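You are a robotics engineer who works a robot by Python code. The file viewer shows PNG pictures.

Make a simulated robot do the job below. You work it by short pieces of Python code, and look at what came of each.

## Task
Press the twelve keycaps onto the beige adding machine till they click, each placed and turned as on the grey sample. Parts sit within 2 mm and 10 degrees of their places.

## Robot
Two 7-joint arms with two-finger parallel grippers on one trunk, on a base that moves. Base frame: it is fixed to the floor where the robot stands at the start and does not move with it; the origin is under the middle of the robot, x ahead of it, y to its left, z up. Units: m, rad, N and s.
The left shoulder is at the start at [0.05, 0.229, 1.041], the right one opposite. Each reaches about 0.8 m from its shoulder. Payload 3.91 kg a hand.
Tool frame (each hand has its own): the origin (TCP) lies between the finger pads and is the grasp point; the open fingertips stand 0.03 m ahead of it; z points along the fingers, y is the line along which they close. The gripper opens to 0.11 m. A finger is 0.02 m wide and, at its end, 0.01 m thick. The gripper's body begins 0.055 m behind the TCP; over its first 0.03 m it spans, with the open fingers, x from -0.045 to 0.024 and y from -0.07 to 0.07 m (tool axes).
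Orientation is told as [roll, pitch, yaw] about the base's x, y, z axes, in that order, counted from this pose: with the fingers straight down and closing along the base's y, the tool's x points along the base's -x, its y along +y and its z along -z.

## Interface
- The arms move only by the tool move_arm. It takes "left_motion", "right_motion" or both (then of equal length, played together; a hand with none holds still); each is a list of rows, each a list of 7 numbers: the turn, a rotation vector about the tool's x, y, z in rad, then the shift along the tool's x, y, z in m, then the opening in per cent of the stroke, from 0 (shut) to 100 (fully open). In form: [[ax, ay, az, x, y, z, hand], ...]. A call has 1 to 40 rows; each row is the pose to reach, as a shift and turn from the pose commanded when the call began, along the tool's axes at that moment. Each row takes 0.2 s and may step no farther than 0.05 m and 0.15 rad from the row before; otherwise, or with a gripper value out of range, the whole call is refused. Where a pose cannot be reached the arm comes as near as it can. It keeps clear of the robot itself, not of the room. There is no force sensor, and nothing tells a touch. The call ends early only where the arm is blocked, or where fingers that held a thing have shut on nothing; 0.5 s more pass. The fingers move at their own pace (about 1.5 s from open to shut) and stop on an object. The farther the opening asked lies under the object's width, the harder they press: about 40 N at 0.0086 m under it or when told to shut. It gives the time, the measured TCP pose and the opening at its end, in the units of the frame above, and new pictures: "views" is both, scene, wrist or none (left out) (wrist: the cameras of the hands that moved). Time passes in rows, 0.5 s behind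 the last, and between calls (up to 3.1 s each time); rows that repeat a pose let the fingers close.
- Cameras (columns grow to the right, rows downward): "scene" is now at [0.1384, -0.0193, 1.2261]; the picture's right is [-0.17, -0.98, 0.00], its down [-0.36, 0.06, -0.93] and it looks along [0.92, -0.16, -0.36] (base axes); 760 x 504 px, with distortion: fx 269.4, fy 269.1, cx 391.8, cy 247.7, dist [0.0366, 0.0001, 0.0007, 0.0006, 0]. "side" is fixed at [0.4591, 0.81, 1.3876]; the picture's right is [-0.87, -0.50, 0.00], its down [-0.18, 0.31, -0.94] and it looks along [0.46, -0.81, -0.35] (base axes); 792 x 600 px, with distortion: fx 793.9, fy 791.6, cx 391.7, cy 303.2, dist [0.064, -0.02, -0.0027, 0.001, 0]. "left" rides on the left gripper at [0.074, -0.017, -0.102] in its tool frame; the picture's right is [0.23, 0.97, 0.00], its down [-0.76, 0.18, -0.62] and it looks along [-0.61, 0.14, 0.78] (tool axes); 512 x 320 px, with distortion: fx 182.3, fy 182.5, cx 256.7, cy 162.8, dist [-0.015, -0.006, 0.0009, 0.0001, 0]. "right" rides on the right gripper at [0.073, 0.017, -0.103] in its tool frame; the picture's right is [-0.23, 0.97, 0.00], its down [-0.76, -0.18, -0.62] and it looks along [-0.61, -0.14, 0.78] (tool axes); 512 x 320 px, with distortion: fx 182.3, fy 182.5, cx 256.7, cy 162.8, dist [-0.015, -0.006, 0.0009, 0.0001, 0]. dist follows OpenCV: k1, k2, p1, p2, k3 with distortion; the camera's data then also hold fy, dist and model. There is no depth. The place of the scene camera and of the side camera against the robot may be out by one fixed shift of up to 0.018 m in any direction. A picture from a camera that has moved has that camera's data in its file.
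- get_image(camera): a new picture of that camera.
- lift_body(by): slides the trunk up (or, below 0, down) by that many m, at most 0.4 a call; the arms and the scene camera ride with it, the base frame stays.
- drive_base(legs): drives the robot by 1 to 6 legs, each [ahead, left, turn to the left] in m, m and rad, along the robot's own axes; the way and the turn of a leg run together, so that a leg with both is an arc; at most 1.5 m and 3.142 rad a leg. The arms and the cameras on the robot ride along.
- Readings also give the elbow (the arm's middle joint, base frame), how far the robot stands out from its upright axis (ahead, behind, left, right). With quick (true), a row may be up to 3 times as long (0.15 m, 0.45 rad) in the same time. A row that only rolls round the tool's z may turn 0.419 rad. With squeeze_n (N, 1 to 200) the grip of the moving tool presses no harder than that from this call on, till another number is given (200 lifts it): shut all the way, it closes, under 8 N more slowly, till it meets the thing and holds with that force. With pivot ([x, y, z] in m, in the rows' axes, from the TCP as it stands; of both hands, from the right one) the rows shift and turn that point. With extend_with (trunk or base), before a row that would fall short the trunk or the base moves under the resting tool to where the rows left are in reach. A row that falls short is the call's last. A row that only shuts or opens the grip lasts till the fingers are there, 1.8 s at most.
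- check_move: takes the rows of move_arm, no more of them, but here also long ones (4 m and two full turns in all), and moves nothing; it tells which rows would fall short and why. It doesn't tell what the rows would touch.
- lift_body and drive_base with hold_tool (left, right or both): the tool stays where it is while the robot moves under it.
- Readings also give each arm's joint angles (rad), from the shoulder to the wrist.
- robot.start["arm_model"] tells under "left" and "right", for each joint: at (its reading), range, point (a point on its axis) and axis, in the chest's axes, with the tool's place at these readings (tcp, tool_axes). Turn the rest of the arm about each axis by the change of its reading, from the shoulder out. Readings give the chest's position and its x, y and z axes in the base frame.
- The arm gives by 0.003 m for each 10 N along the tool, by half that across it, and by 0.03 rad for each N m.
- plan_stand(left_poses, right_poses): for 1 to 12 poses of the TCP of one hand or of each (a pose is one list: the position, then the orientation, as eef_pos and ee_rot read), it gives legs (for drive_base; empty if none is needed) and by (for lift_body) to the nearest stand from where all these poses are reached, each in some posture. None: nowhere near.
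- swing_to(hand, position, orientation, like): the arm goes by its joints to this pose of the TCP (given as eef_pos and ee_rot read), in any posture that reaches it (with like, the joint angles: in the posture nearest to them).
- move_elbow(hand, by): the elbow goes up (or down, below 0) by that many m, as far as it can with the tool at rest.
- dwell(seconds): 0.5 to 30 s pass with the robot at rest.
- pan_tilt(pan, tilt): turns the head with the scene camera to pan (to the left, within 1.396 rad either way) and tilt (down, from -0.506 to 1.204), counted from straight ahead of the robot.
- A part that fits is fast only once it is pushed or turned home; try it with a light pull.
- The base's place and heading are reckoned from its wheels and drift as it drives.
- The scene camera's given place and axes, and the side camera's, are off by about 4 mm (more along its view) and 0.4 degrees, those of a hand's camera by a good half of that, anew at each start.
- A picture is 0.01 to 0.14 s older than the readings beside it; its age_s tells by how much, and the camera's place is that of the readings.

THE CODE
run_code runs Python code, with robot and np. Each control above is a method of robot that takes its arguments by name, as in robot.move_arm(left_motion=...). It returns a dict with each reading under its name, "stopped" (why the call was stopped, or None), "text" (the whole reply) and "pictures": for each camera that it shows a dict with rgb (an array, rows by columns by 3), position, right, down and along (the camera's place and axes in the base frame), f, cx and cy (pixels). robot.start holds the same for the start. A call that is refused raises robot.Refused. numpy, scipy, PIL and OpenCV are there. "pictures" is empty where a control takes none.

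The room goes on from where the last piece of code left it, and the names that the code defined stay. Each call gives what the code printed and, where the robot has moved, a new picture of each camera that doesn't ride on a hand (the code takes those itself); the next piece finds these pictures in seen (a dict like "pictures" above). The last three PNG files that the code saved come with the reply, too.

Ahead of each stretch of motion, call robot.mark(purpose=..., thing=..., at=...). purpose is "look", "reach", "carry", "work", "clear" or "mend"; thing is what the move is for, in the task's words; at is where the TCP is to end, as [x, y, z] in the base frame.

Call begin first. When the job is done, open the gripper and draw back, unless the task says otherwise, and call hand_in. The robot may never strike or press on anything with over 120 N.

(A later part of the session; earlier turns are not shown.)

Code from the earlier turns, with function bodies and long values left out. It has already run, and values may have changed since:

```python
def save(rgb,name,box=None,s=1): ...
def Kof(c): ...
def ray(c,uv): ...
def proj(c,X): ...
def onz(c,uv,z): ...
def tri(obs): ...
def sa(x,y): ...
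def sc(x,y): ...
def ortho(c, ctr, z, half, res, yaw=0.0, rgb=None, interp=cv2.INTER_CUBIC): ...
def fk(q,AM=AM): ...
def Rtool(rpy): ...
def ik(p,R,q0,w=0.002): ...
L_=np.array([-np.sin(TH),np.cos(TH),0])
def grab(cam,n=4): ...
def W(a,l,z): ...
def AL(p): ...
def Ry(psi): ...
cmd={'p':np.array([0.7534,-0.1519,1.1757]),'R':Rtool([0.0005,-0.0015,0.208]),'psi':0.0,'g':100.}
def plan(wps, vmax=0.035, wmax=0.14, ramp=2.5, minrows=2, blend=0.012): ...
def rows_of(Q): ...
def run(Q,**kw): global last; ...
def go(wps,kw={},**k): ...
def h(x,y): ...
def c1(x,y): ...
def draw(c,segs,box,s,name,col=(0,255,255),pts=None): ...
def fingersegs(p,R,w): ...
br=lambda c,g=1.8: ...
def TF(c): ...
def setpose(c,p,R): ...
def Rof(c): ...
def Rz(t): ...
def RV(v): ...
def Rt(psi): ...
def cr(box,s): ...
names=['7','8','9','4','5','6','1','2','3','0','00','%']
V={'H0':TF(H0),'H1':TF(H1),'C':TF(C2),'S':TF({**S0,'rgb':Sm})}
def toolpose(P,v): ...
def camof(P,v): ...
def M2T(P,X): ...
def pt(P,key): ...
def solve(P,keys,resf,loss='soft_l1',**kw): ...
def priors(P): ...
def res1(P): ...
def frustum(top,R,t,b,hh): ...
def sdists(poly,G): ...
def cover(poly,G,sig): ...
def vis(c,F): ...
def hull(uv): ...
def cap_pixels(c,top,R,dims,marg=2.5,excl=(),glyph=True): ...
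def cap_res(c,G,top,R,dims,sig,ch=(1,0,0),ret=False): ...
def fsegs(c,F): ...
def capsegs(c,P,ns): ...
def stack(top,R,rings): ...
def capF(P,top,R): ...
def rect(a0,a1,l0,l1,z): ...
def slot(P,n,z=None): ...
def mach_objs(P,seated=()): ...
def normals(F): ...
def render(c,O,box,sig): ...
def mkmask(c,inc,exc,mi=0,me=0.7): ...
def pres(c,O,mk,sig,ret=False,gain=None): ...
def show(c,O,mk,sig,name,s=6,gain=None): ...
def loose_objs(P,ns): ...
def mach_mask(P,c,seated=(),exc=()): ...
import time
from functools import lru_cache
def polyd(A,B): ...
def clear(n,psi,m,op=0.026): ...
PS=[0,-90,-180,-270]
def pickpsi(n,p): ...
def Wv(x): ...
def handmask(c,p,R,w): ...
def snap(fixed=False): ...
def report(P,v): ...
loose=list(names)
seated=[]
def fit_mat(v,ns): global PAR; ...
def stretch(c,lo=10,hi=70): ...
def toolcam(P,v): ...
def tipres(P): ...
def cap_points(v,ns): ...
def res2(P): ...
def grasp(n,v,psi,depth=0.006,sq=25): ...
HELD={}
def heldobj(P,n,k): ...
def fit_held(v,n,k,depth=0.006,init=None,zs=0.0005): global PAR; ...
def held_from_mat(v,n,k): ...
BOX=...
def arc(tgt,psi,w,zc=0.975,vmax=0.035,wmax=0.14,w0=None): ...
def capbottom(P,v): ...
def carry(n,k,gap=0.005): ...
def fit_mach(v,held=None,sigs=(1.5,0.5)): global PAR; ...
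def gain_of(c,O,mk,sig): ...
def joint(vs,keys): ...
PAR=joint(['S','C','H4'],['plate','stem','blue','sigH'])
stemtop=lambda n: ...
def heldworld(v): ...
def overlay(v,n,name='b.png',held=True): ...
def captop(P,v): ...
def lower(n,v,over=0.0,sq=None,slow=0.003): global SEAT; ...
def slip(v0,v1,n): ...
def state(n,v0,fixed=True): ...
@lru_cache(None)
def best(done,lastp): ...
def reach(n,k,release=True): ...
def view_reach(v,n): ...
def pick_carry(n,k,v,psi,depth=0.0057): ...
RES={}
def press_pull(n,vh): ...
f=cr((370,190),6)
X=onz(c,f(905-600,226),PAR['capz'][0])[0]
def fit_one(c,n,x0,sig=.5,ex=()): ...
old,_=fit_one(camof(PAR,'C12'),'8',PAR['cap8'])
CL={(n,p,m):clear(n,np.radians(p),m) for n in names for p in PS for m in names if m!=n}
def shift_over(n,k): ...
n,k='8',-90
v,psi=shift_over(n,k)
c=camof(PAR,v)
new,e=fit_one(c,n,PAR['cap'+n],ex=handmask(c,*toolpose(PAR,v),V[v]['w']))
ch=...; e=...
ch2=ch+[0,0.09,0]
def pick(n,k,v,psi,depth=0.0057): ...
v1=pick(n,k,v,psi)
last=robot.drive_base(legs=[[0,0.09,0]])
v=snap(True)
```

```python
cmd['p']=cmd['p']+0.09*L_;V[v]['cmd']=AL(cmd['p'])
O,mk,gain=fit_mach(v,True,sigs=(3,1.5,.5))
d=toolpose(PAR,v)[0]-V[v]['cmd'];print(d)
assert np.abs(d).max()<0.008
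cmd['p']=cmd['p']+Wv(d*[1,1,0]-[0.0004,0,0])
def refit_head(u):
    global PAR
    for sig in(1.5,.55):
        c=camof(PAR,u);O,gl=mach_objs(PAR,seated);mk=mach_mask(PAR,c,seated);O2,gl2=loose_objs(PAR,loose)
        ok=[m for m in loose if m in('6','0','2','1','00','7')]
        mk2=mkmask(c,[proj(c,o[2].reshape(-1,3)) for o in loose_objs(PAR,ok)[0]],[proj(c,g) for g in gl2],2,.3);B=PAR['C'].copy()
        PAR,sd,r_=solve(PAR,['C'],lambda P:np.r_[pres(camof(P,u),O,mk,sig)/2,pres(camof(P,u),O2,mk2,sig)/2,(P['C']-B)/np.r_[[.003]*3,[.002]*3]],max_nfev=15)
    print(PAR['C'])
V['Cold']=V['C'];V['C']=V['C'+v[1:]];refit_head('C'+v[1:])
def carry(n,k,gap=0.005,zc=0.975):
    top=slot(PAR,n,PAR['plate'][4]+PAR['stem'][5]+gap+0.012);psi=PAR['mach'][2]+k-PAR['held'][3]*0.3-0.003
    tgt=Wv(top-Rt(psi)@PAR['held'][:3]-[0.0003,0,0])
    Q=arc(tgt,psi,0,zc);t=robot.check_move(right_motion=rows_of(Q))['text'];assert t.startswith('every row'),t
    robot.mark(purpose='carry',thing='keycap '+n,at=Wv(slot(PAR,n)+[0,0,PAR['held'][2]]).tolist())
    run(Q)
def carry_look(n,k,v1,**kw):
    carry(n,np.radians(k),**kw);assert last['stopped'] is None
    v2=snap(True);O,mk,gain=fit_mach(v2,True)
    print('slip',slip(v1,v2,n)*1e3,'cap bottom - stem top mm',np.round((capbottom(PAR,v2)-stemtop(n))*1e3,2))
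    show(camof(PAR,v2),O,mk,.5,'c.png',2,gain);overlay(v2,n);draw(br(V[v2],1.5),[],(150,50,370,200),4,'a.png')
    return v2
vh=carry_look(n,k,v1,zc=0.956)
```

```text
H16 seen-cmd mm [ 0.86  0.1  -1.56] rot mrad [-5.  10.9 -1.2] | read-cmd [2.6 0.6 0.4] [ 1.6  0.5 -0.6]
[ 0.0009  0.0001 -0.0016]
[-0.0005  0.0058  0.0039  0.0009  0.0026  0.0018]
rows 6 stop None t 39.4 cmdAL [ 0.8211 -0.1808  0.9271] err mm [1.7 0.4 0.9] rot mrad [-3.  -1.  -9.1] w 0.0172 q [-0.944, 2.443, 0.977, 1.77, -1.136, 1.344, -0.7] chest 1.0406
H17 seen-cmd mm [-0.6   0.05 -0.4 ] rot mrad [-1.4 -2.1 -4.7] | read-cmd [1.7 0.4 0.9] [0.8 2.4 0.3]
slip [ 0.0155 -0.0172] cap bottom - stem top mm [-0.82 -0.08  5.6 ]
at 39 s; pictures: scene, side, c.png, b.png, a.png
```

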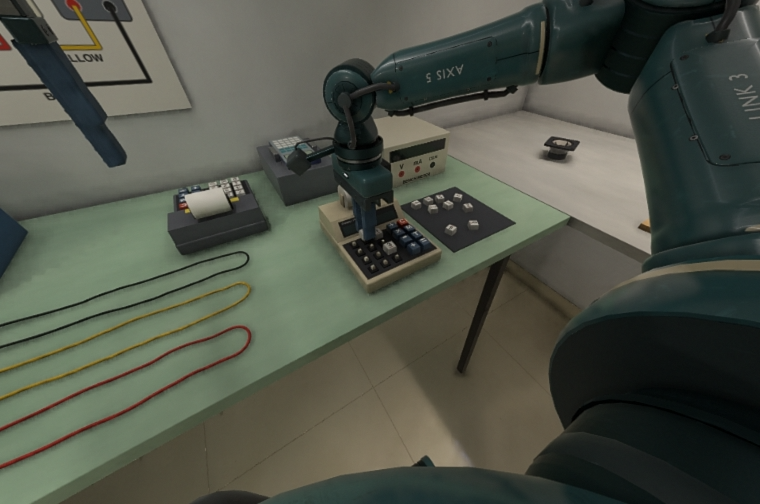

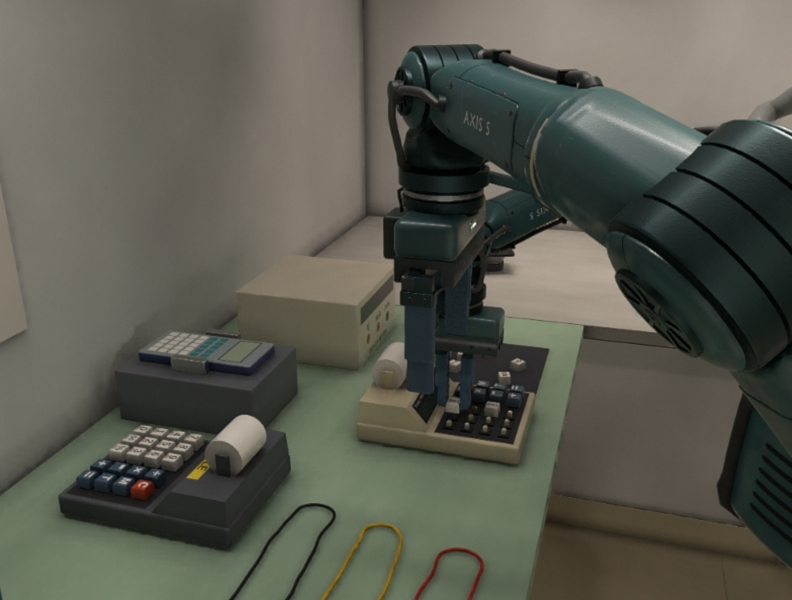

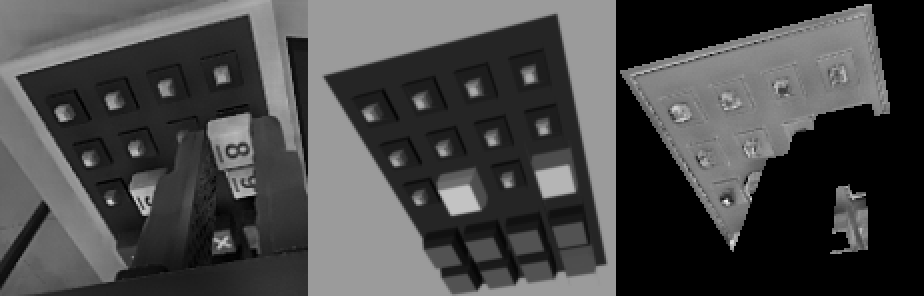

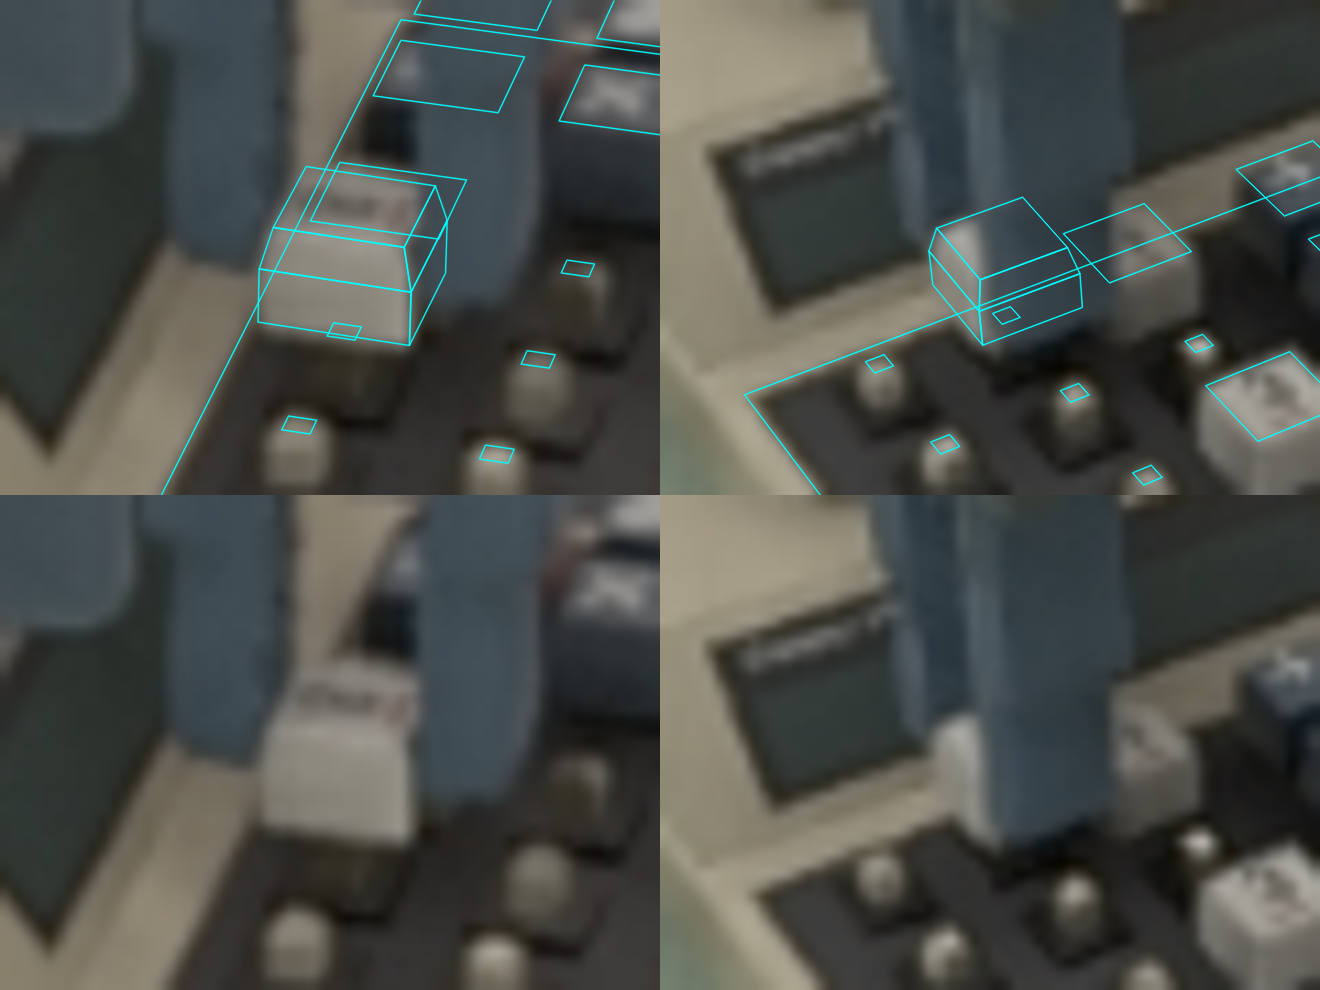

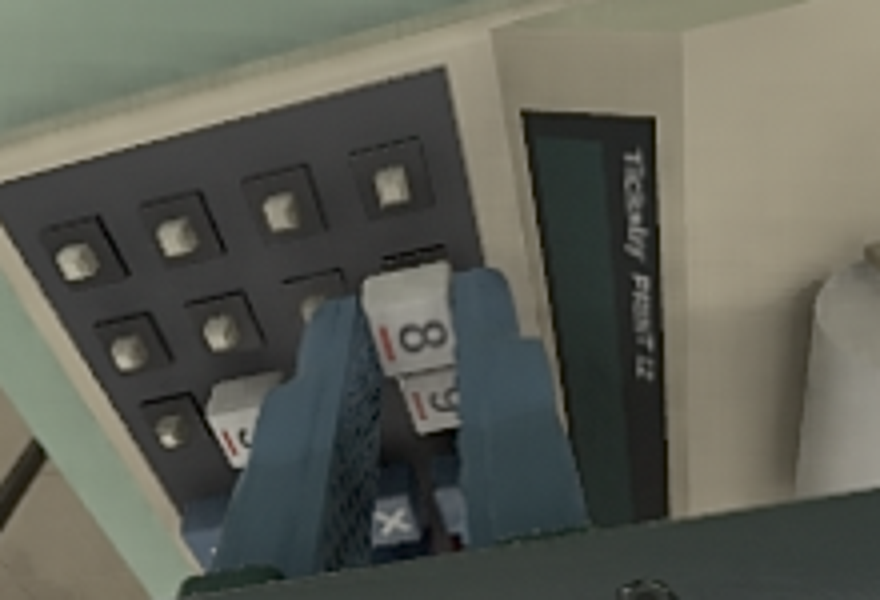

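```python
v=press_pull('8',vh)
cmd['p']=cmd['p']+Wv([-0.0005,0,0])
def pickpsi(n,p):
    v=(np.degrees(PAR['cap'+n][2])+p)%360-360
    return v if -320<v<-22 else None
@lru_cache(None)
def best(done,lastp):
    if len(done)==12: return 0,()
    b=(1e9,())
    for n in names:
        if n in done: continue
        i,j=divmod(names.index(n),3)
        for p in PS:
            v=pickpsi(n,p)
            if v is None: continue
            cl=min([CL[n,p,m] for m in names if m!=n and m not in done]+[.02])
            if cl<0.003: continue
            nb=[(i,j-1),(i,j+1)] if p%180==0 else [(i-1,j),(i+1,j)]
            k=sum(0<=a<4 and 0<=c<3 and names[a*3+c] in done for a,c in nb)
            c=max(abs(v-lastp),60)/8+(60 if k else 0)+{0:4,-90:0,-180:1,-270:4}[p]+max(0,0.006-cl)*1000
            rest=best(done|frozenset([n]),p)
            if c+rest[0]<b[0]: b=(c+rest[0],((n,p,round(v),round(float(cl)*1e3,1),k),)+rest[1])
    return b
c,ORDER=best(frozenset(seated),-90);print(c,ORDER)
def arc(tgt,psi,w,zc=0.975,vmax=0.035,wmax=0.14,w0=None):
    P0=cmd['p'];t=np.linspace(0,1,201)[:,None]
    while True:
        B=(1-t)**3*P0+3*(1-t)**2*t*np.r_[P0[:2],zc]+3*(1-t)*t*t*np.r_[tgt[:2],zc]+t**3*tgt
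        X=AL(B);far=(np.linalg.norm((B-P0)[:,:2],axis=1)>0.012)&(np.linalg.norm((B-tgt)[:,:2],axis=1)>0.012)
        if not any((far&(X[:,0]>b[0]-.022)&(X[:,0]<b[1]+.022)&(X[:,1]>b[2]-.022)&(X[:,1]<b[3]+.022)&(X[:,2]-.037<b[4]+.009)).any() for b in BOX) or zc>1.06: break
        zc+=0.005
    s=np.r_[0,np.cumsum(np.linalg.norm(np.diff(B,axis=0),axis=1))]
    u=np.clip((s-0.016)/(s[-1]-0.022),0,1);u=0.75*u+0.25*u*u*(3-2*u)
    g0=cmd['g']*.0011 if w0 is None else w0
    wps=[(B[i],cmd['psi']+u[i]*(psi-cmd['psi']),g0 if s[i]<0.016 else w,min(vmax,0.012+0.6*s[i],0.007+0.45*(s[-1]-s[i]))) for i in range(1,201)]
    return plan(wps,vmax,wmax,ramp=2)
def nxt():
    global n,k,v,psi
    n,k=[o for o in ORDER if o[0] not in seated][0][:2]
    v,psi=reach(n,k)
    c=camof(PAR,v);new,e=fit_one(c,n,PAR['cap'+n],ex=handmask(c,*toolpose(PAR,v),V[v]['w']));d=(new-PAR['cap'+n])*[1e3,1e3,57.3];print(n,'off',d,e)
    view_reach(v,n)
    assert np.abs(d[:2]).max()<1.2 and abs(d[2])<4 and e<2.5,'cap not where expected'
    PAR['cap'+n]=(PAR['cap'+n]+new)/2
nxt();overlay(v,'5',held=False)
```

```text
rows 7 stop None t 41.0 cmdAL [ 0.8219 -0.1807  0.91  ] err mm [0.4 1.3 6.6] rot mrad [-3.  -2.  -0.1] w 0.0166 q [-0.962, 2.445, 0.963, 1.775, -1.154, 1.316, -0.703] chest 1.0407
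H18 seen-cmd mm [-0.84  0.02  6.05] rot mrad [ 0.1 -5.5  2.6] | read-cmd [0.4 1.3 6.6] [1.1 1.9 6.8]
  slip [-0.02  0.01] cap top - seat mm [-0.19  0.1   0.47]  cmd below seat 6.0
rows 3 stop None t 41.8 cmdAL [ 0.8219 -0.1807  0.918 ] err mm [ 0.6  1.3 -1.5] rot mrad [-3.  -0.  -1.1] w 0.0166 q [-0.958, 2.447, 0.962, 1.775, -1.147, 1.318, -0.707] chest 1.0415
H19 seen-cmd mm [-0.7   0.02 -1.95] rot mrad [ 0.2 -3.6  4.2] | read-cmd [ 0.6  1.3 -1.5] [ 1.3  1.1 -3. ]
  slip [0.05 0.02] cap top - seat mm [-0.09  0.11  0.38]  cmd below seat -1.97
RESULT 8 (np.float64(0.47), np.float64(0.38))
209.74271623530822 (('1', -180, -173, 4.7, 0), ('7', -90, -198, 8.2, 0), ('2', -90, -108, 10.5, 0), ('6', -180, -73, 20.0, 0), ('4', -180, -269, 14.5, 0), ('5', -270, -109, 9.3, 2), ('0', -180, -300, 20.0, 0), ('%', 0, -176, 20.0, 0), ('00', -180, -56, 20.0, 2))
rows 1 stop None t 42.4 cmdAL [ 0.8214 -0.1807  0.918 ] err mm [ 1.7  1.6 -0.6] rot mrad [-3.   1.  -8.1] w 0.0206 q [-0.956, 2.447, 0.962, 1.773, -1.145, 1.319, -0.7] chest 1.0417
rows 15 stop None t 45.8 cmdAL [ 0.8602 -0.4106  0.9031] err mm [ 0.1  1.2 -0.1] rot mrad [-0.7  6.  -3.8] w 0.0257 q [-0.888, 2.189, 0.674, 1.382, -1.134, 1.363, 0.096] chest 1.0416
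H20 seen-cmd mm [-0.28  0.3  -1.17] rot mrad [-7.2  9.1 -1.8] | read-cmd [ 0.1  1.2 -0.1] [ 1.   0.8 -2. ]
1 off [-0.0106  0.1622 -0.3745] 0.8424359067283123
at 46 s; pictures: scene, side, a.png, b.png
```

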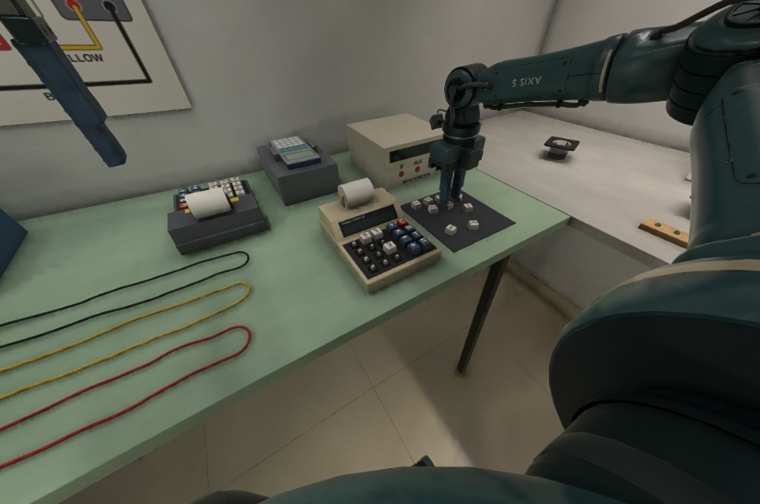

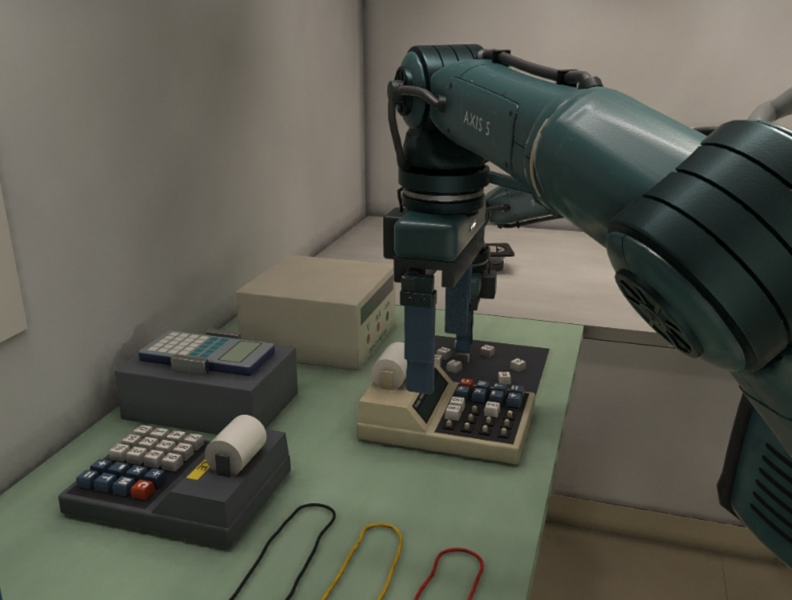

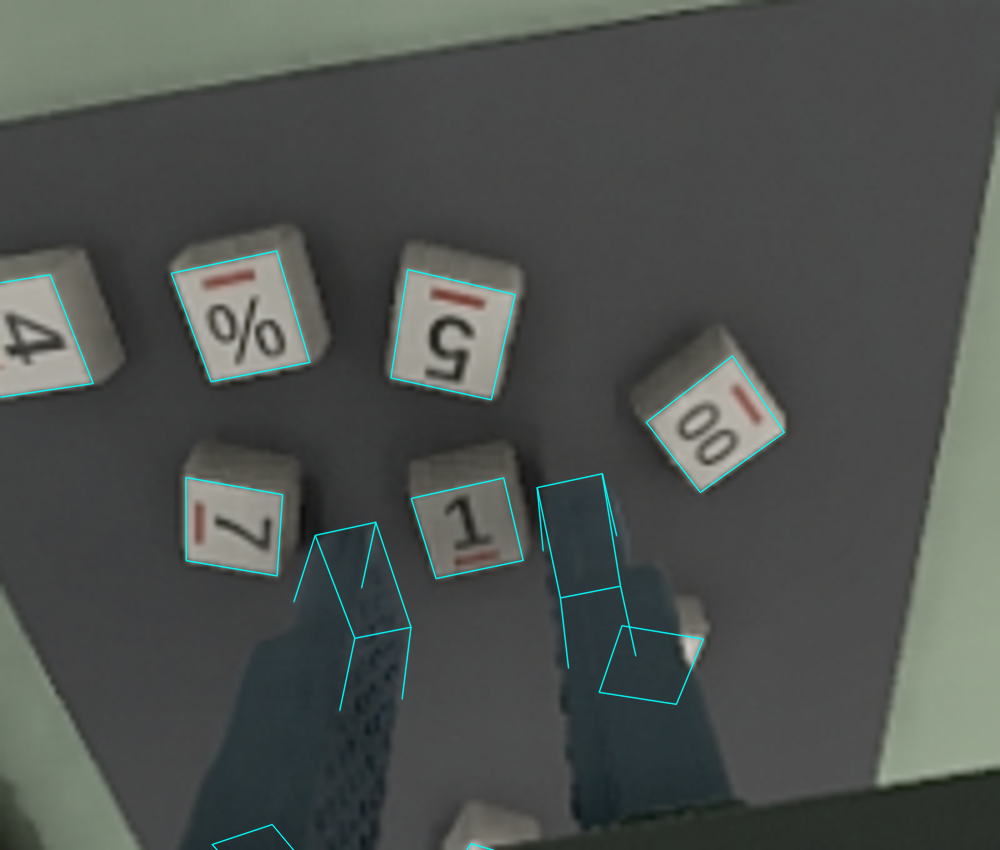

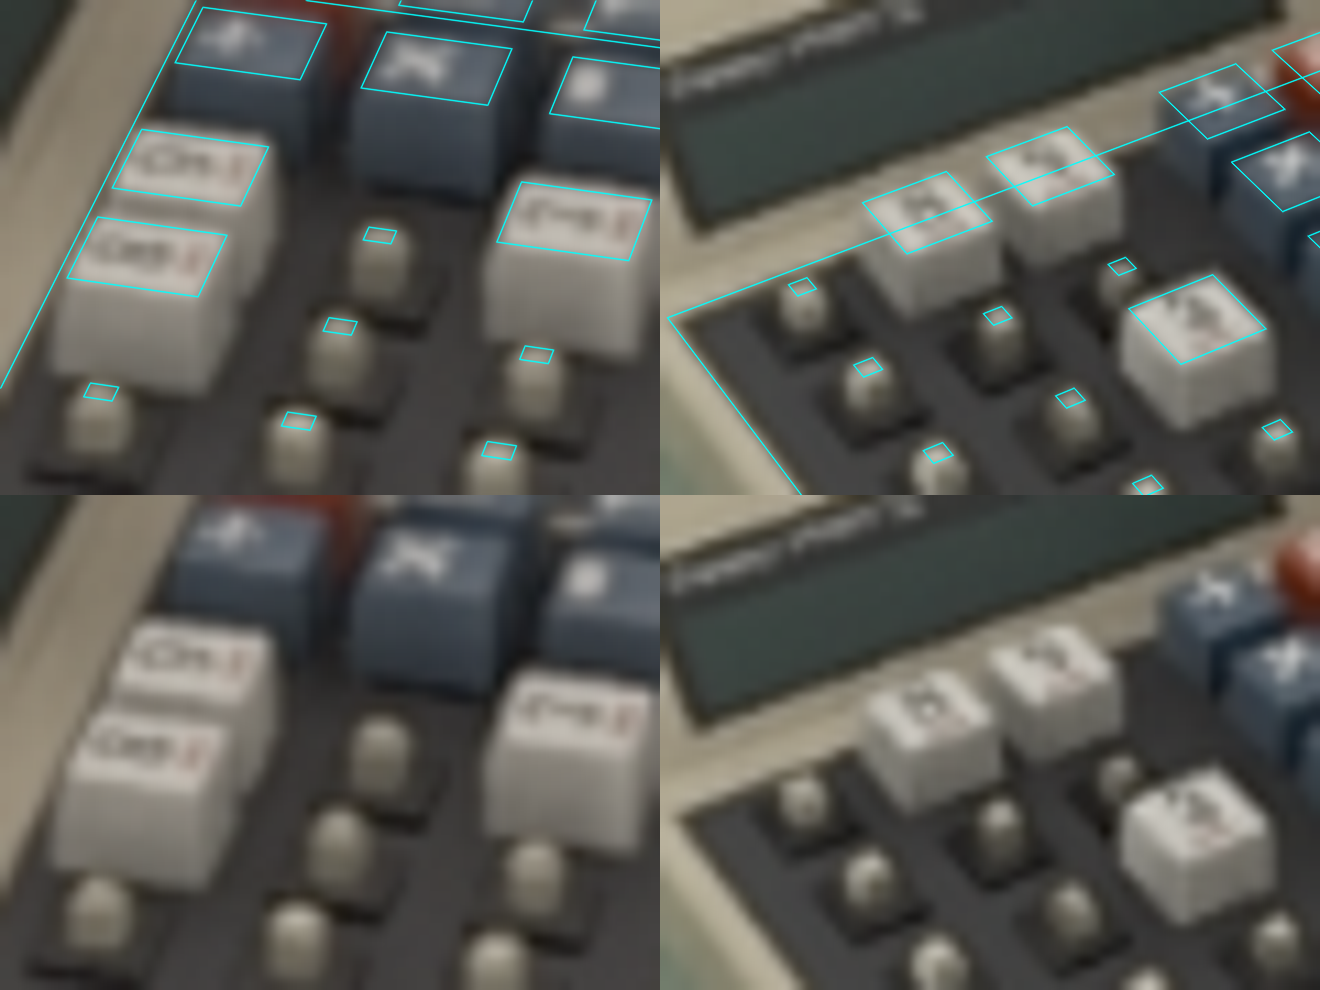

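```python
def seat_heights(u):
    P=dict(PAR)
    for m in seated: P['seat'+m]=np.zeros(4)
    c=camof(P,u);O,gl=mach_objs(P,seated)
    out={}
    for m in seated:
        mk=mkmask(c,[proj(c,capF(P,slot(P,m),Rz(P['mach'][2]))[0])],[proj(c,g) for g in gl],2.2,.3)
        Q,sd,r_=solve(P,['seat'+m],lambda P:np.r_[pres(c,mach_objs(P,seated)[0],mk,.58),P['seat'+m][1]/1e-5,P['seat'+m][3]/.01])
        out[m]=np.round(Q['seat'+m][[0,2]]*1e3,2).tolist()
    return out
print(seat_heights('S20'))
c=camof(PAR,'S20');save(ortho(br(c,1.3),slot(PAR,'6')-[0.0115,0.01,0],slot(PAR,'6')[2],(0.055,0.075),0.00012,PAR['mach'][2]),'a.png')
print(HELD)
```

```text
{'3': [-0.03, 0.35], '9': [0.15, 0.26], '8': [0.04, -0.1]}
{'3': array([-0.0001, -0.    ,  0.0241, -0.0049,  0.0059]), '9': array([-0.0008,  0.0001,  0.0243, -0.0243, -0.0042]), '8': array([ 0.0011, -0.0001,  0.0245, -0.0138, -0.0077])}
at 46 s; pictures: a.png
```

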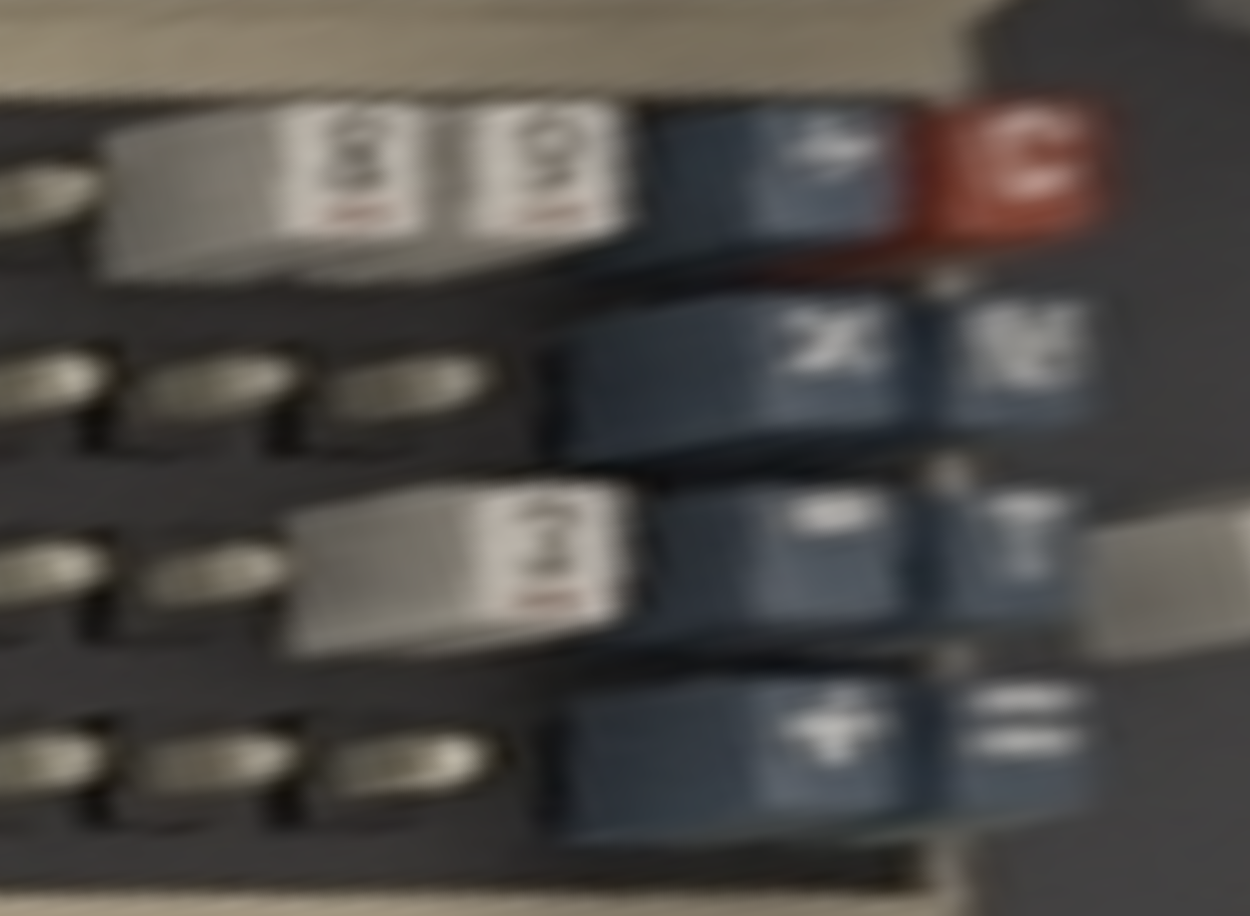

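```python
v1=pick(n,k,v,psi,depth=0.006)
vh=carry_look(n,k,v1)
```

```text
rows 4 stop None t 47.5 cmdAL [ 0.8611 -0.4102  0.8883] err mm [ 0.1 -0.7  0.6] rot mrad [-0.7  6.  -1.8] w 0.0173 q [-0.915, 2.189, 0.665, 1.384, -1.138, 1.328, 0.096] chest 1.0416
H21 seen-cmd mm [-0.13 -0.04 -0.89] rot mrad [-5.5  6.9 -0.8] | read-cmd [ 0.1 -0.7  0.6] [ 1.   0.2 -0.9]
held mm [-0.75 -0.25 24.14] deg [-1.5  0. ] sd [ 0.14  0.12  0.05 12.98  9.65]
rows 13 stop None t 50.5 cmdAL [ 0.7754 -0.1577  0.9267] err mm [1.9 0.3 0.6] rot mrad [ 0.9  5.  -3.9] w 0.0173 q [-0.819, 2.471, 0.885, 1.943, -1.068, 1.246, 0.969] chest 1.0413
H22 seen-cmd mm [ 1.35 -0.42 -0.51] rot mrad [ 4.3 19.7 -2.8] | read-cmd [1.9 0.3 0.6] [ 3.2  0.2 -0.1]
slip [0.0212 0.0152] cap bottom - stem top mm [ 0.36 -0.26  5.51]
at 50 s; pictures: scene, side, c.png, b.png, a.png
```

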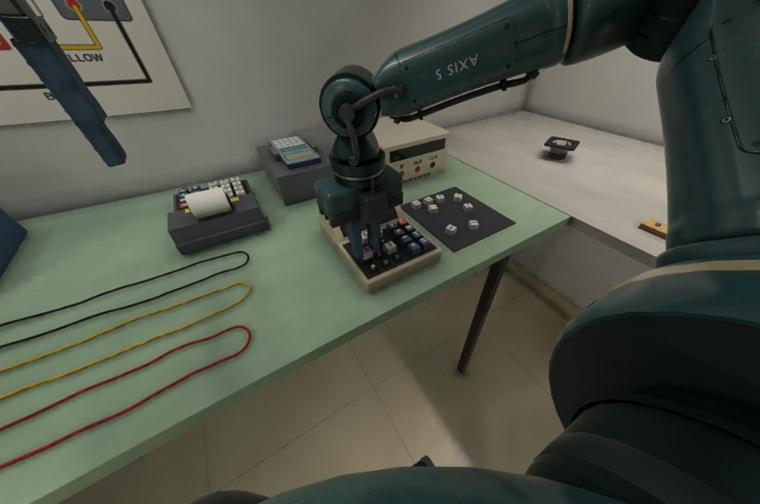

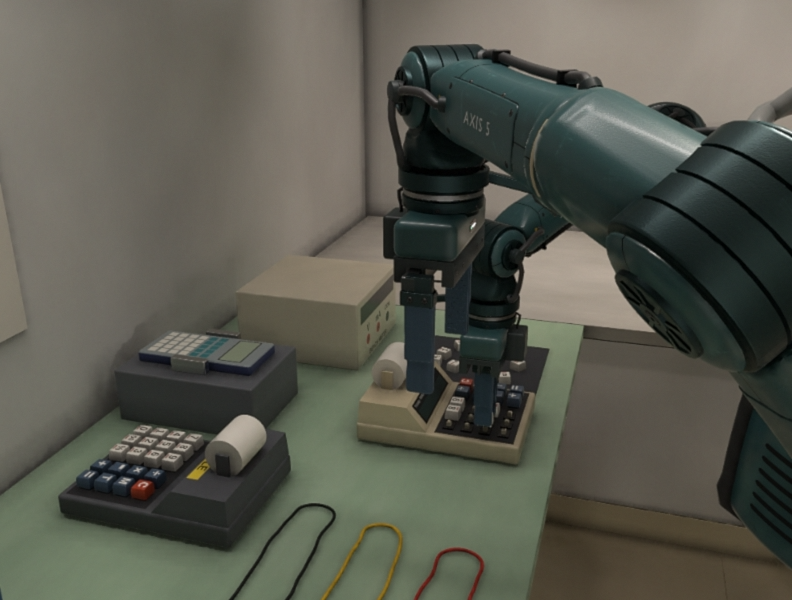

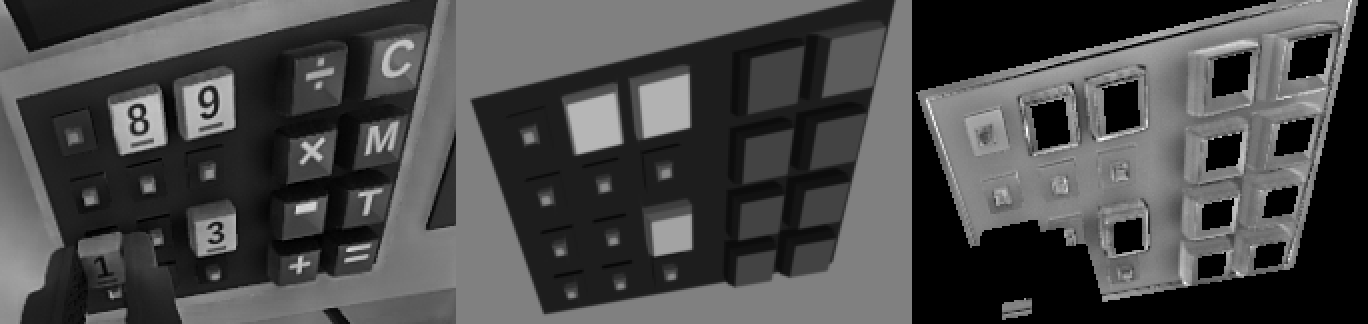

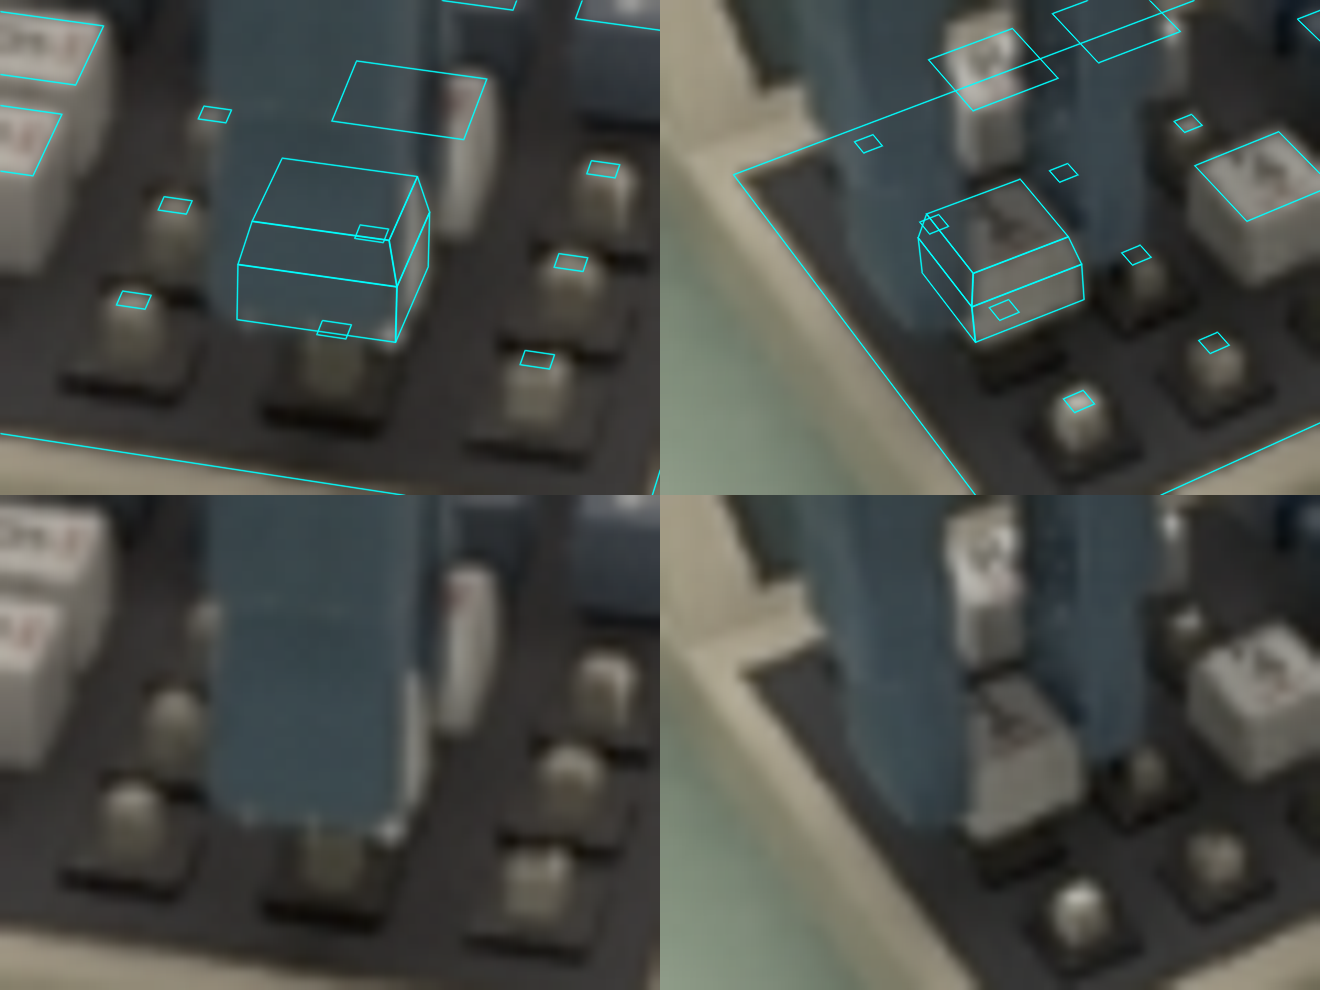

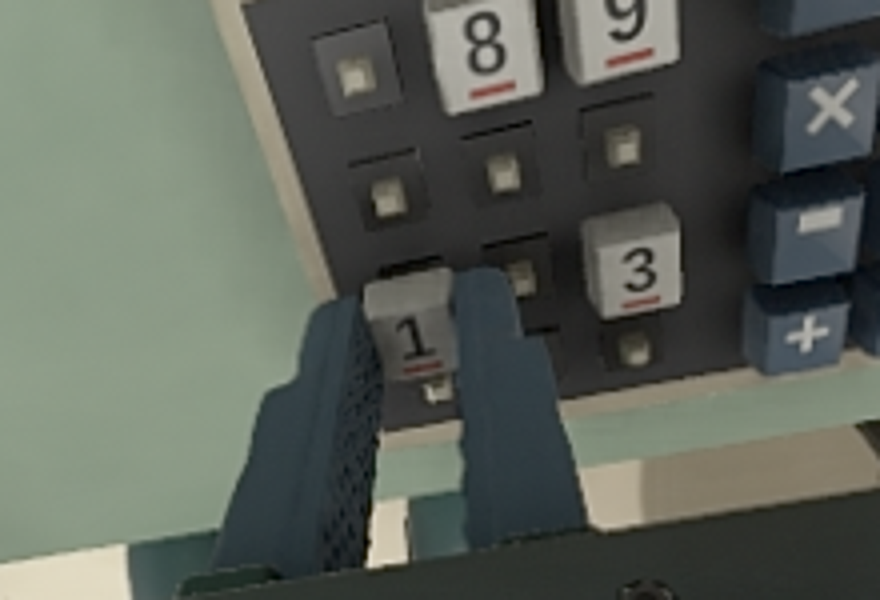

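```python
t0=time.time()
P4=joint(['S','H4','H10','H16','H17','H22'],['plate','stem','blue','dims'])
for u in['H4','H10','H16','H17','H22']: report(P4,u)
print((capbottom(P4,vh)-slot(P4,n,P4['plate'][4]+P4['stem'][5]))*1e3,time.time()-t0)
show(camof(P4,vh),mach_objs(P4,seated)[0],V[vh]['mk'],.45,'c.png',2,V[vh]['gain']);
```

```text
plate [-0.0495  0.0499 -0.0991  0.0412  0.8764] [0. 0. 0. 0. 0.]
stem [0.0033 0.0054 0.0017 0.014  0.0027 0.0092] [0.     0.     0.     0.     0.0001 0.    ]
blue [-0.0567  0.015 ] [0. 0.]
dims [0.0155 0.0175 0.0032 0.0147] [0.     0.     0.0001 0.0001]
S [-0.0023  0.01   -0.0028  0.0056 -0.0024  0.0029] [0.0007 0.0005 0.0008 0.0006 0.0007 0.0005]
tH4 [-0.002  -0.0006 -0.0007  0.0014 -0.0039  0.0037] [0.0001 0.     0.0001 0.0007 0.0009 0.0002]
tH10 [ 0.0003 -0.0003  0.0008 -0.0034  0.0022  0.0039] [0.0001 0.0001 0.0001 0.001  0.0011 0.0005]
tH16 [-0.0012 -0.0005 -0.0002 -0.0016  0.0018  0.0039] [0.     0.     0.0001 0.0006 0.0007 0.0002]
tH17 [-0.0015 -0.001  -0.0002  0.0031 -0.0028  0.0044] [0.     0.0001 0.0001 0.0009 0.0009 0.0003]
tH22 [-0.0013 -0.0005 -0.0001  0.0018  0.009   0.0015] [0.     0.     0.0001 0.0005 0.0005 0.0002]
H4 seen-cmd mm [0.32 0.47 1.03] rot mrad [ 3.5 -6.7  4.5] | read-cmd [2.4 1.2 1.6] [2.3 0.8 1.9]
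H10 seen-cmd mm [ 1.04 -0.28  0.5 ] rot mrad [-1.4  1.   5.2] | read-cmd [-0.3  0.5 -0.8] [ 1.9 -0.4  0.2]
H16 seen-cmd mm [ 0.92  0.01 -0.27] rot mrad [-5.4  5.  -0.5] | read-cmd [2.6 0.6 0.4] [ 1.6  0.5 -0.6]
H17 seen-cmd mm [-0.27  0.33  0.48] rot mrad [ 0.2 -3.2 -5. ] | read-cmd [1.7 0.4 0.9] [0.8 2.4 0.3]
H22 seen-cmd mm [ 1.27 -0.27  0.09] rot mrad [ 2.9 12.6 -1.6] | read-cmd [1.9 0.3 0.6] [ 3.2  0.2 -0.1]
[ 0.534  -0.1629  6.084 ] 56.60926532745361
at 50 s; pictures: c.png
```

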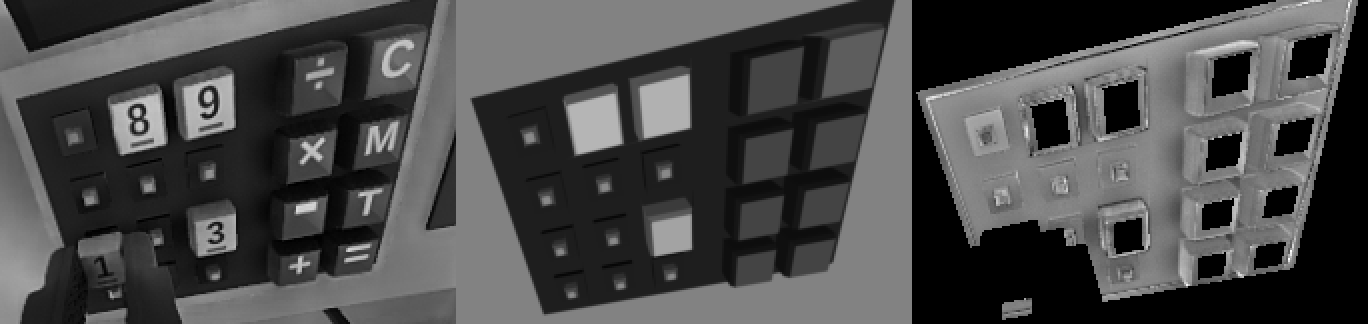

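```python
def press_pull(n,vh):
    e=capbottom(PAR,vh)-stemtop(n);assert np.abs(e[:2]).max()<0.002 and 0.0035<e[2]<0.008
    lower(n,vh,over=0.006,sq=40)
    v=state(n,vh,False);z1=(captop(PAR,v)-slot(PAR,n))[2]
    assert z1<0.0015,'not home'
    robot.mark(purpose='work',thing='keycap %s (light pull)'%n,at=(SEAT+[0,0,z1]).tolist())
    go([(SEAT+[0,0,z1+0.0015],cmd['psi'],0)],vmax=0.004,ramp=1.3)
    v=state(n,vh);z2=(captop(PAR,v)-slot(PAR,n))[2]
    RES[n]=(round(float(z1)*1e3,2),round(float(z2)*1e3,2));print('RESULT',n,RES[n])
    assert z2-z1<0.0004,'came up'
    seated.append(n);return v
v=press_pull(n,vh)
nxt();print(seat_heights('S'+v[1:]))
```

```text
rows 7 stop None t 52.0 cmdAL [ 0.775  -0.1574  0.9098] err mm [1.2 1.8 7.5] rot mrad [-0.9 -3.  -3.9] w 0.017 q [-0.831, 2.48, 0.867, 1.957, -1.093, 1.215, 0.984] chest 1.0401
H23 seen-cmd mm [ 0.63 -0.03  6.11] rot mrad [ 1.5 14.5 -3.6] | read-cmd [1.2 1.8 7.5] [0.8 1.2 6.6]
  slip [ 0.05 -0.01] cap top - seat mm [-0.39  0.27  0.56]  cmd below seat 6.0
rows 3 stop None t 52.8 cmdAL [ 0.775  -0.1574  0.9178] err mm [ 1.5  1.8 -0.5] rot mrad [-2.1  3.  -2.9] w 0.017 q [-0.827, 2.478, 0.867, 1.957, -1.087, 1.216, 0.981] chest 1.0397
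H24 seen-cmd mm [ 0.83 -0.07 -2.02] rot mrad [ 1.6 17.4 -2.3] | read-cmd [ 1.5  1.8 -0.5] [ 0.5  0.2 -1.2]
  slip [-0.15  0.01] cap top - seat mm [-0.25  0.23  0.7 ]  cmd below seat -2.06
RESULT 1 (0.56, 0.7)
rows 1 stop None t 53.7 cmdAL [ 0.775  -0.1574  0.9178] err mm [ 0.7  1.1 -0.9] rot mrad [-0.1  3.  -2.9] w 0.0209 q [-0.826, 2.478, 0.867, 1.957, -1.086, 1.218, 0.979] chest 1.04
rows 12 stop None t 56.5 cmdAL [ 0.8652 -0.3715  0.9031] err mm [1.4 1.6 1. ] rot mrad [-1.9  3.8  0.4] w 0.0261 q [-0.915, 2.236, 0.724, 1.433, -1.136, 1.354, 0.623] chest 1.0398
H25 seen-cmd mm [ 0.7  -0.16 -0.68] rot mrad [-5.6 12.4  0.1] | read-cmd [1.4 1.6 1. ] [ 2.3 -1.  -0.1]
7 off [-0.0092 -0.0605 -0.8156] 0.7916901700914412
{'3': [-0.02, 0.36], '9': [0.2, 0.31], '8': [-0.0, -0.09], '1': [0.13, 0.22]}
at 57 s; pictures: scene, side, a.png
```

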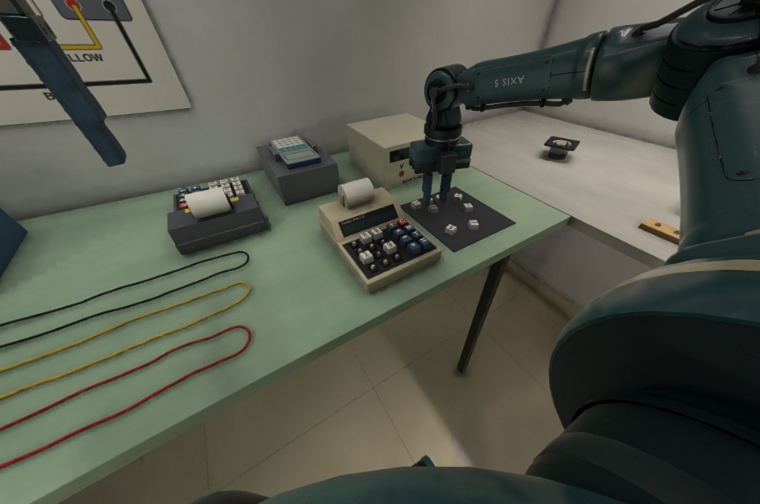

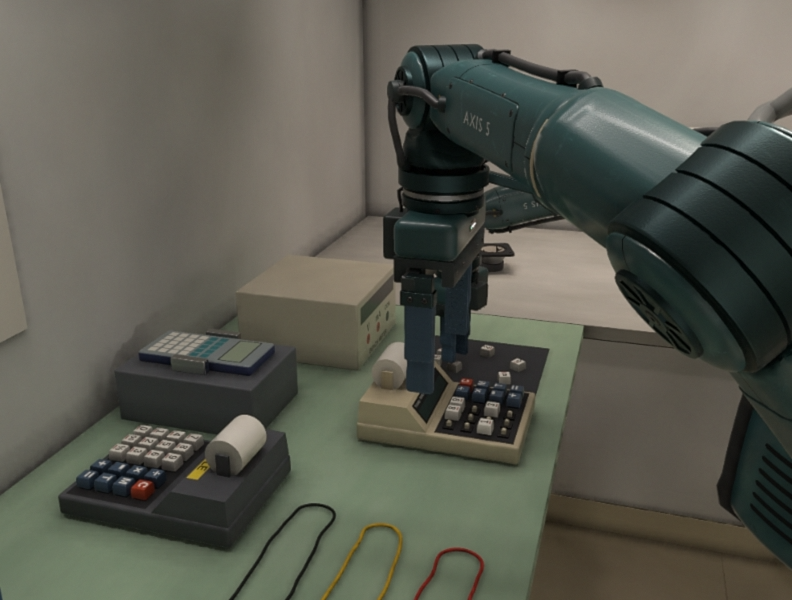

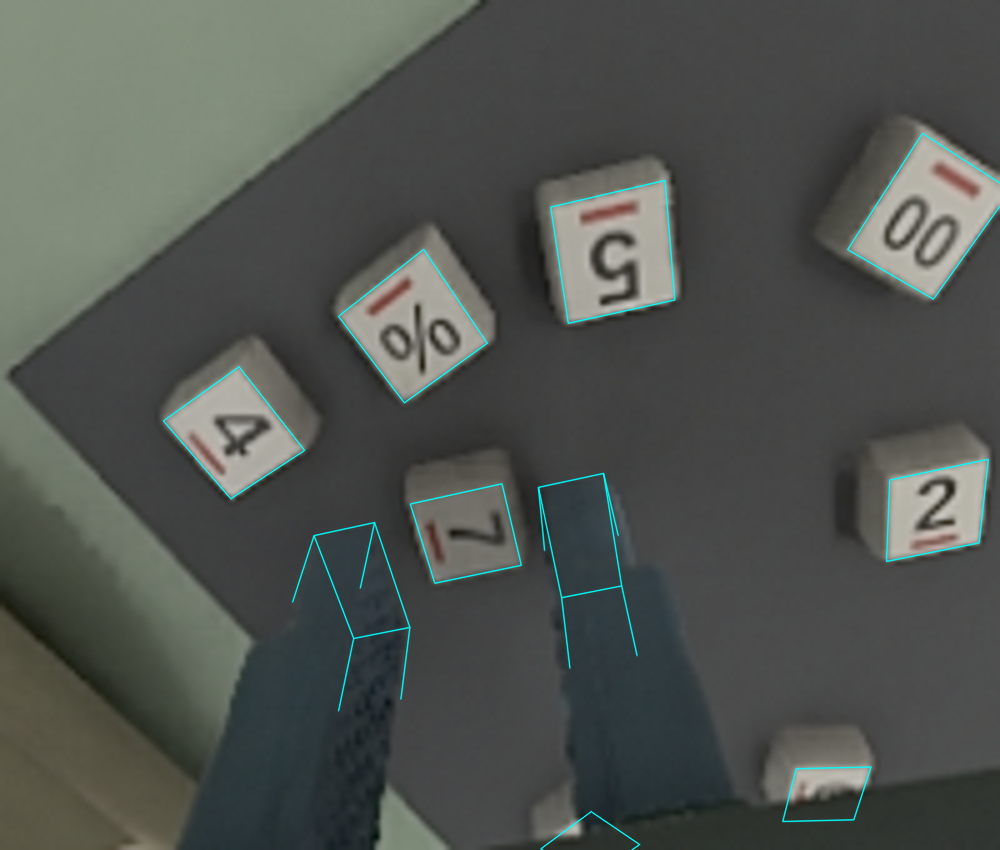

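```python
v1=pick(n,k,v,psi,depth=0.0057)
vh=carry_look(n,k,v1)
```

```text
rows 4 stop None t 58.1 cmdAL [ 0.8652 -0.3708  0.8881] err mm [1.8 1.4 1.4] rot mrad [-2.6  5.  -6.6] w 0.017 q [-0.937, 2.236, 0.712, 1.443, -1.143, 1.316, 0.639] chest 1.0398
H26 seen-cmd mm [ 0.42  0.4  -0.64] rot mrad [-8.5  9.5 -6.1] | read-cmd [1.8 1.4 1.4] [1.9 1.2 0.4]
held mm [ 0.6   0.52 24.33] deg [1.5 0.1] sd [ 0.11  0.12  0.05 11.35  9.37]
rows 17 stop None t 61.9 cmdAL [ 0.8201 -0.1573  0.9269] err mm [ 1.5  0.9 -0.2] rot mrad [-3.   2.  -8.1] w 0.017 q [-0.997, 2.482, 1.052, 1.758, -1.152, 1.368, -0.63] chest 1.0392
H27 seen-cmd mm [ 0.49 -0.47 -0.64] rot mrad [-1.6  1.7 -3.5] | read-cmd [ 1.5  0.9 -0.2] [2.2 1.2 0.3]
slip [-0.0777 -0.0265] cap bottom - stem top mm [ 0.13 -0.51  5.36]
at 62 s; pictures: scene, side, c.png, b.png, a.png
```

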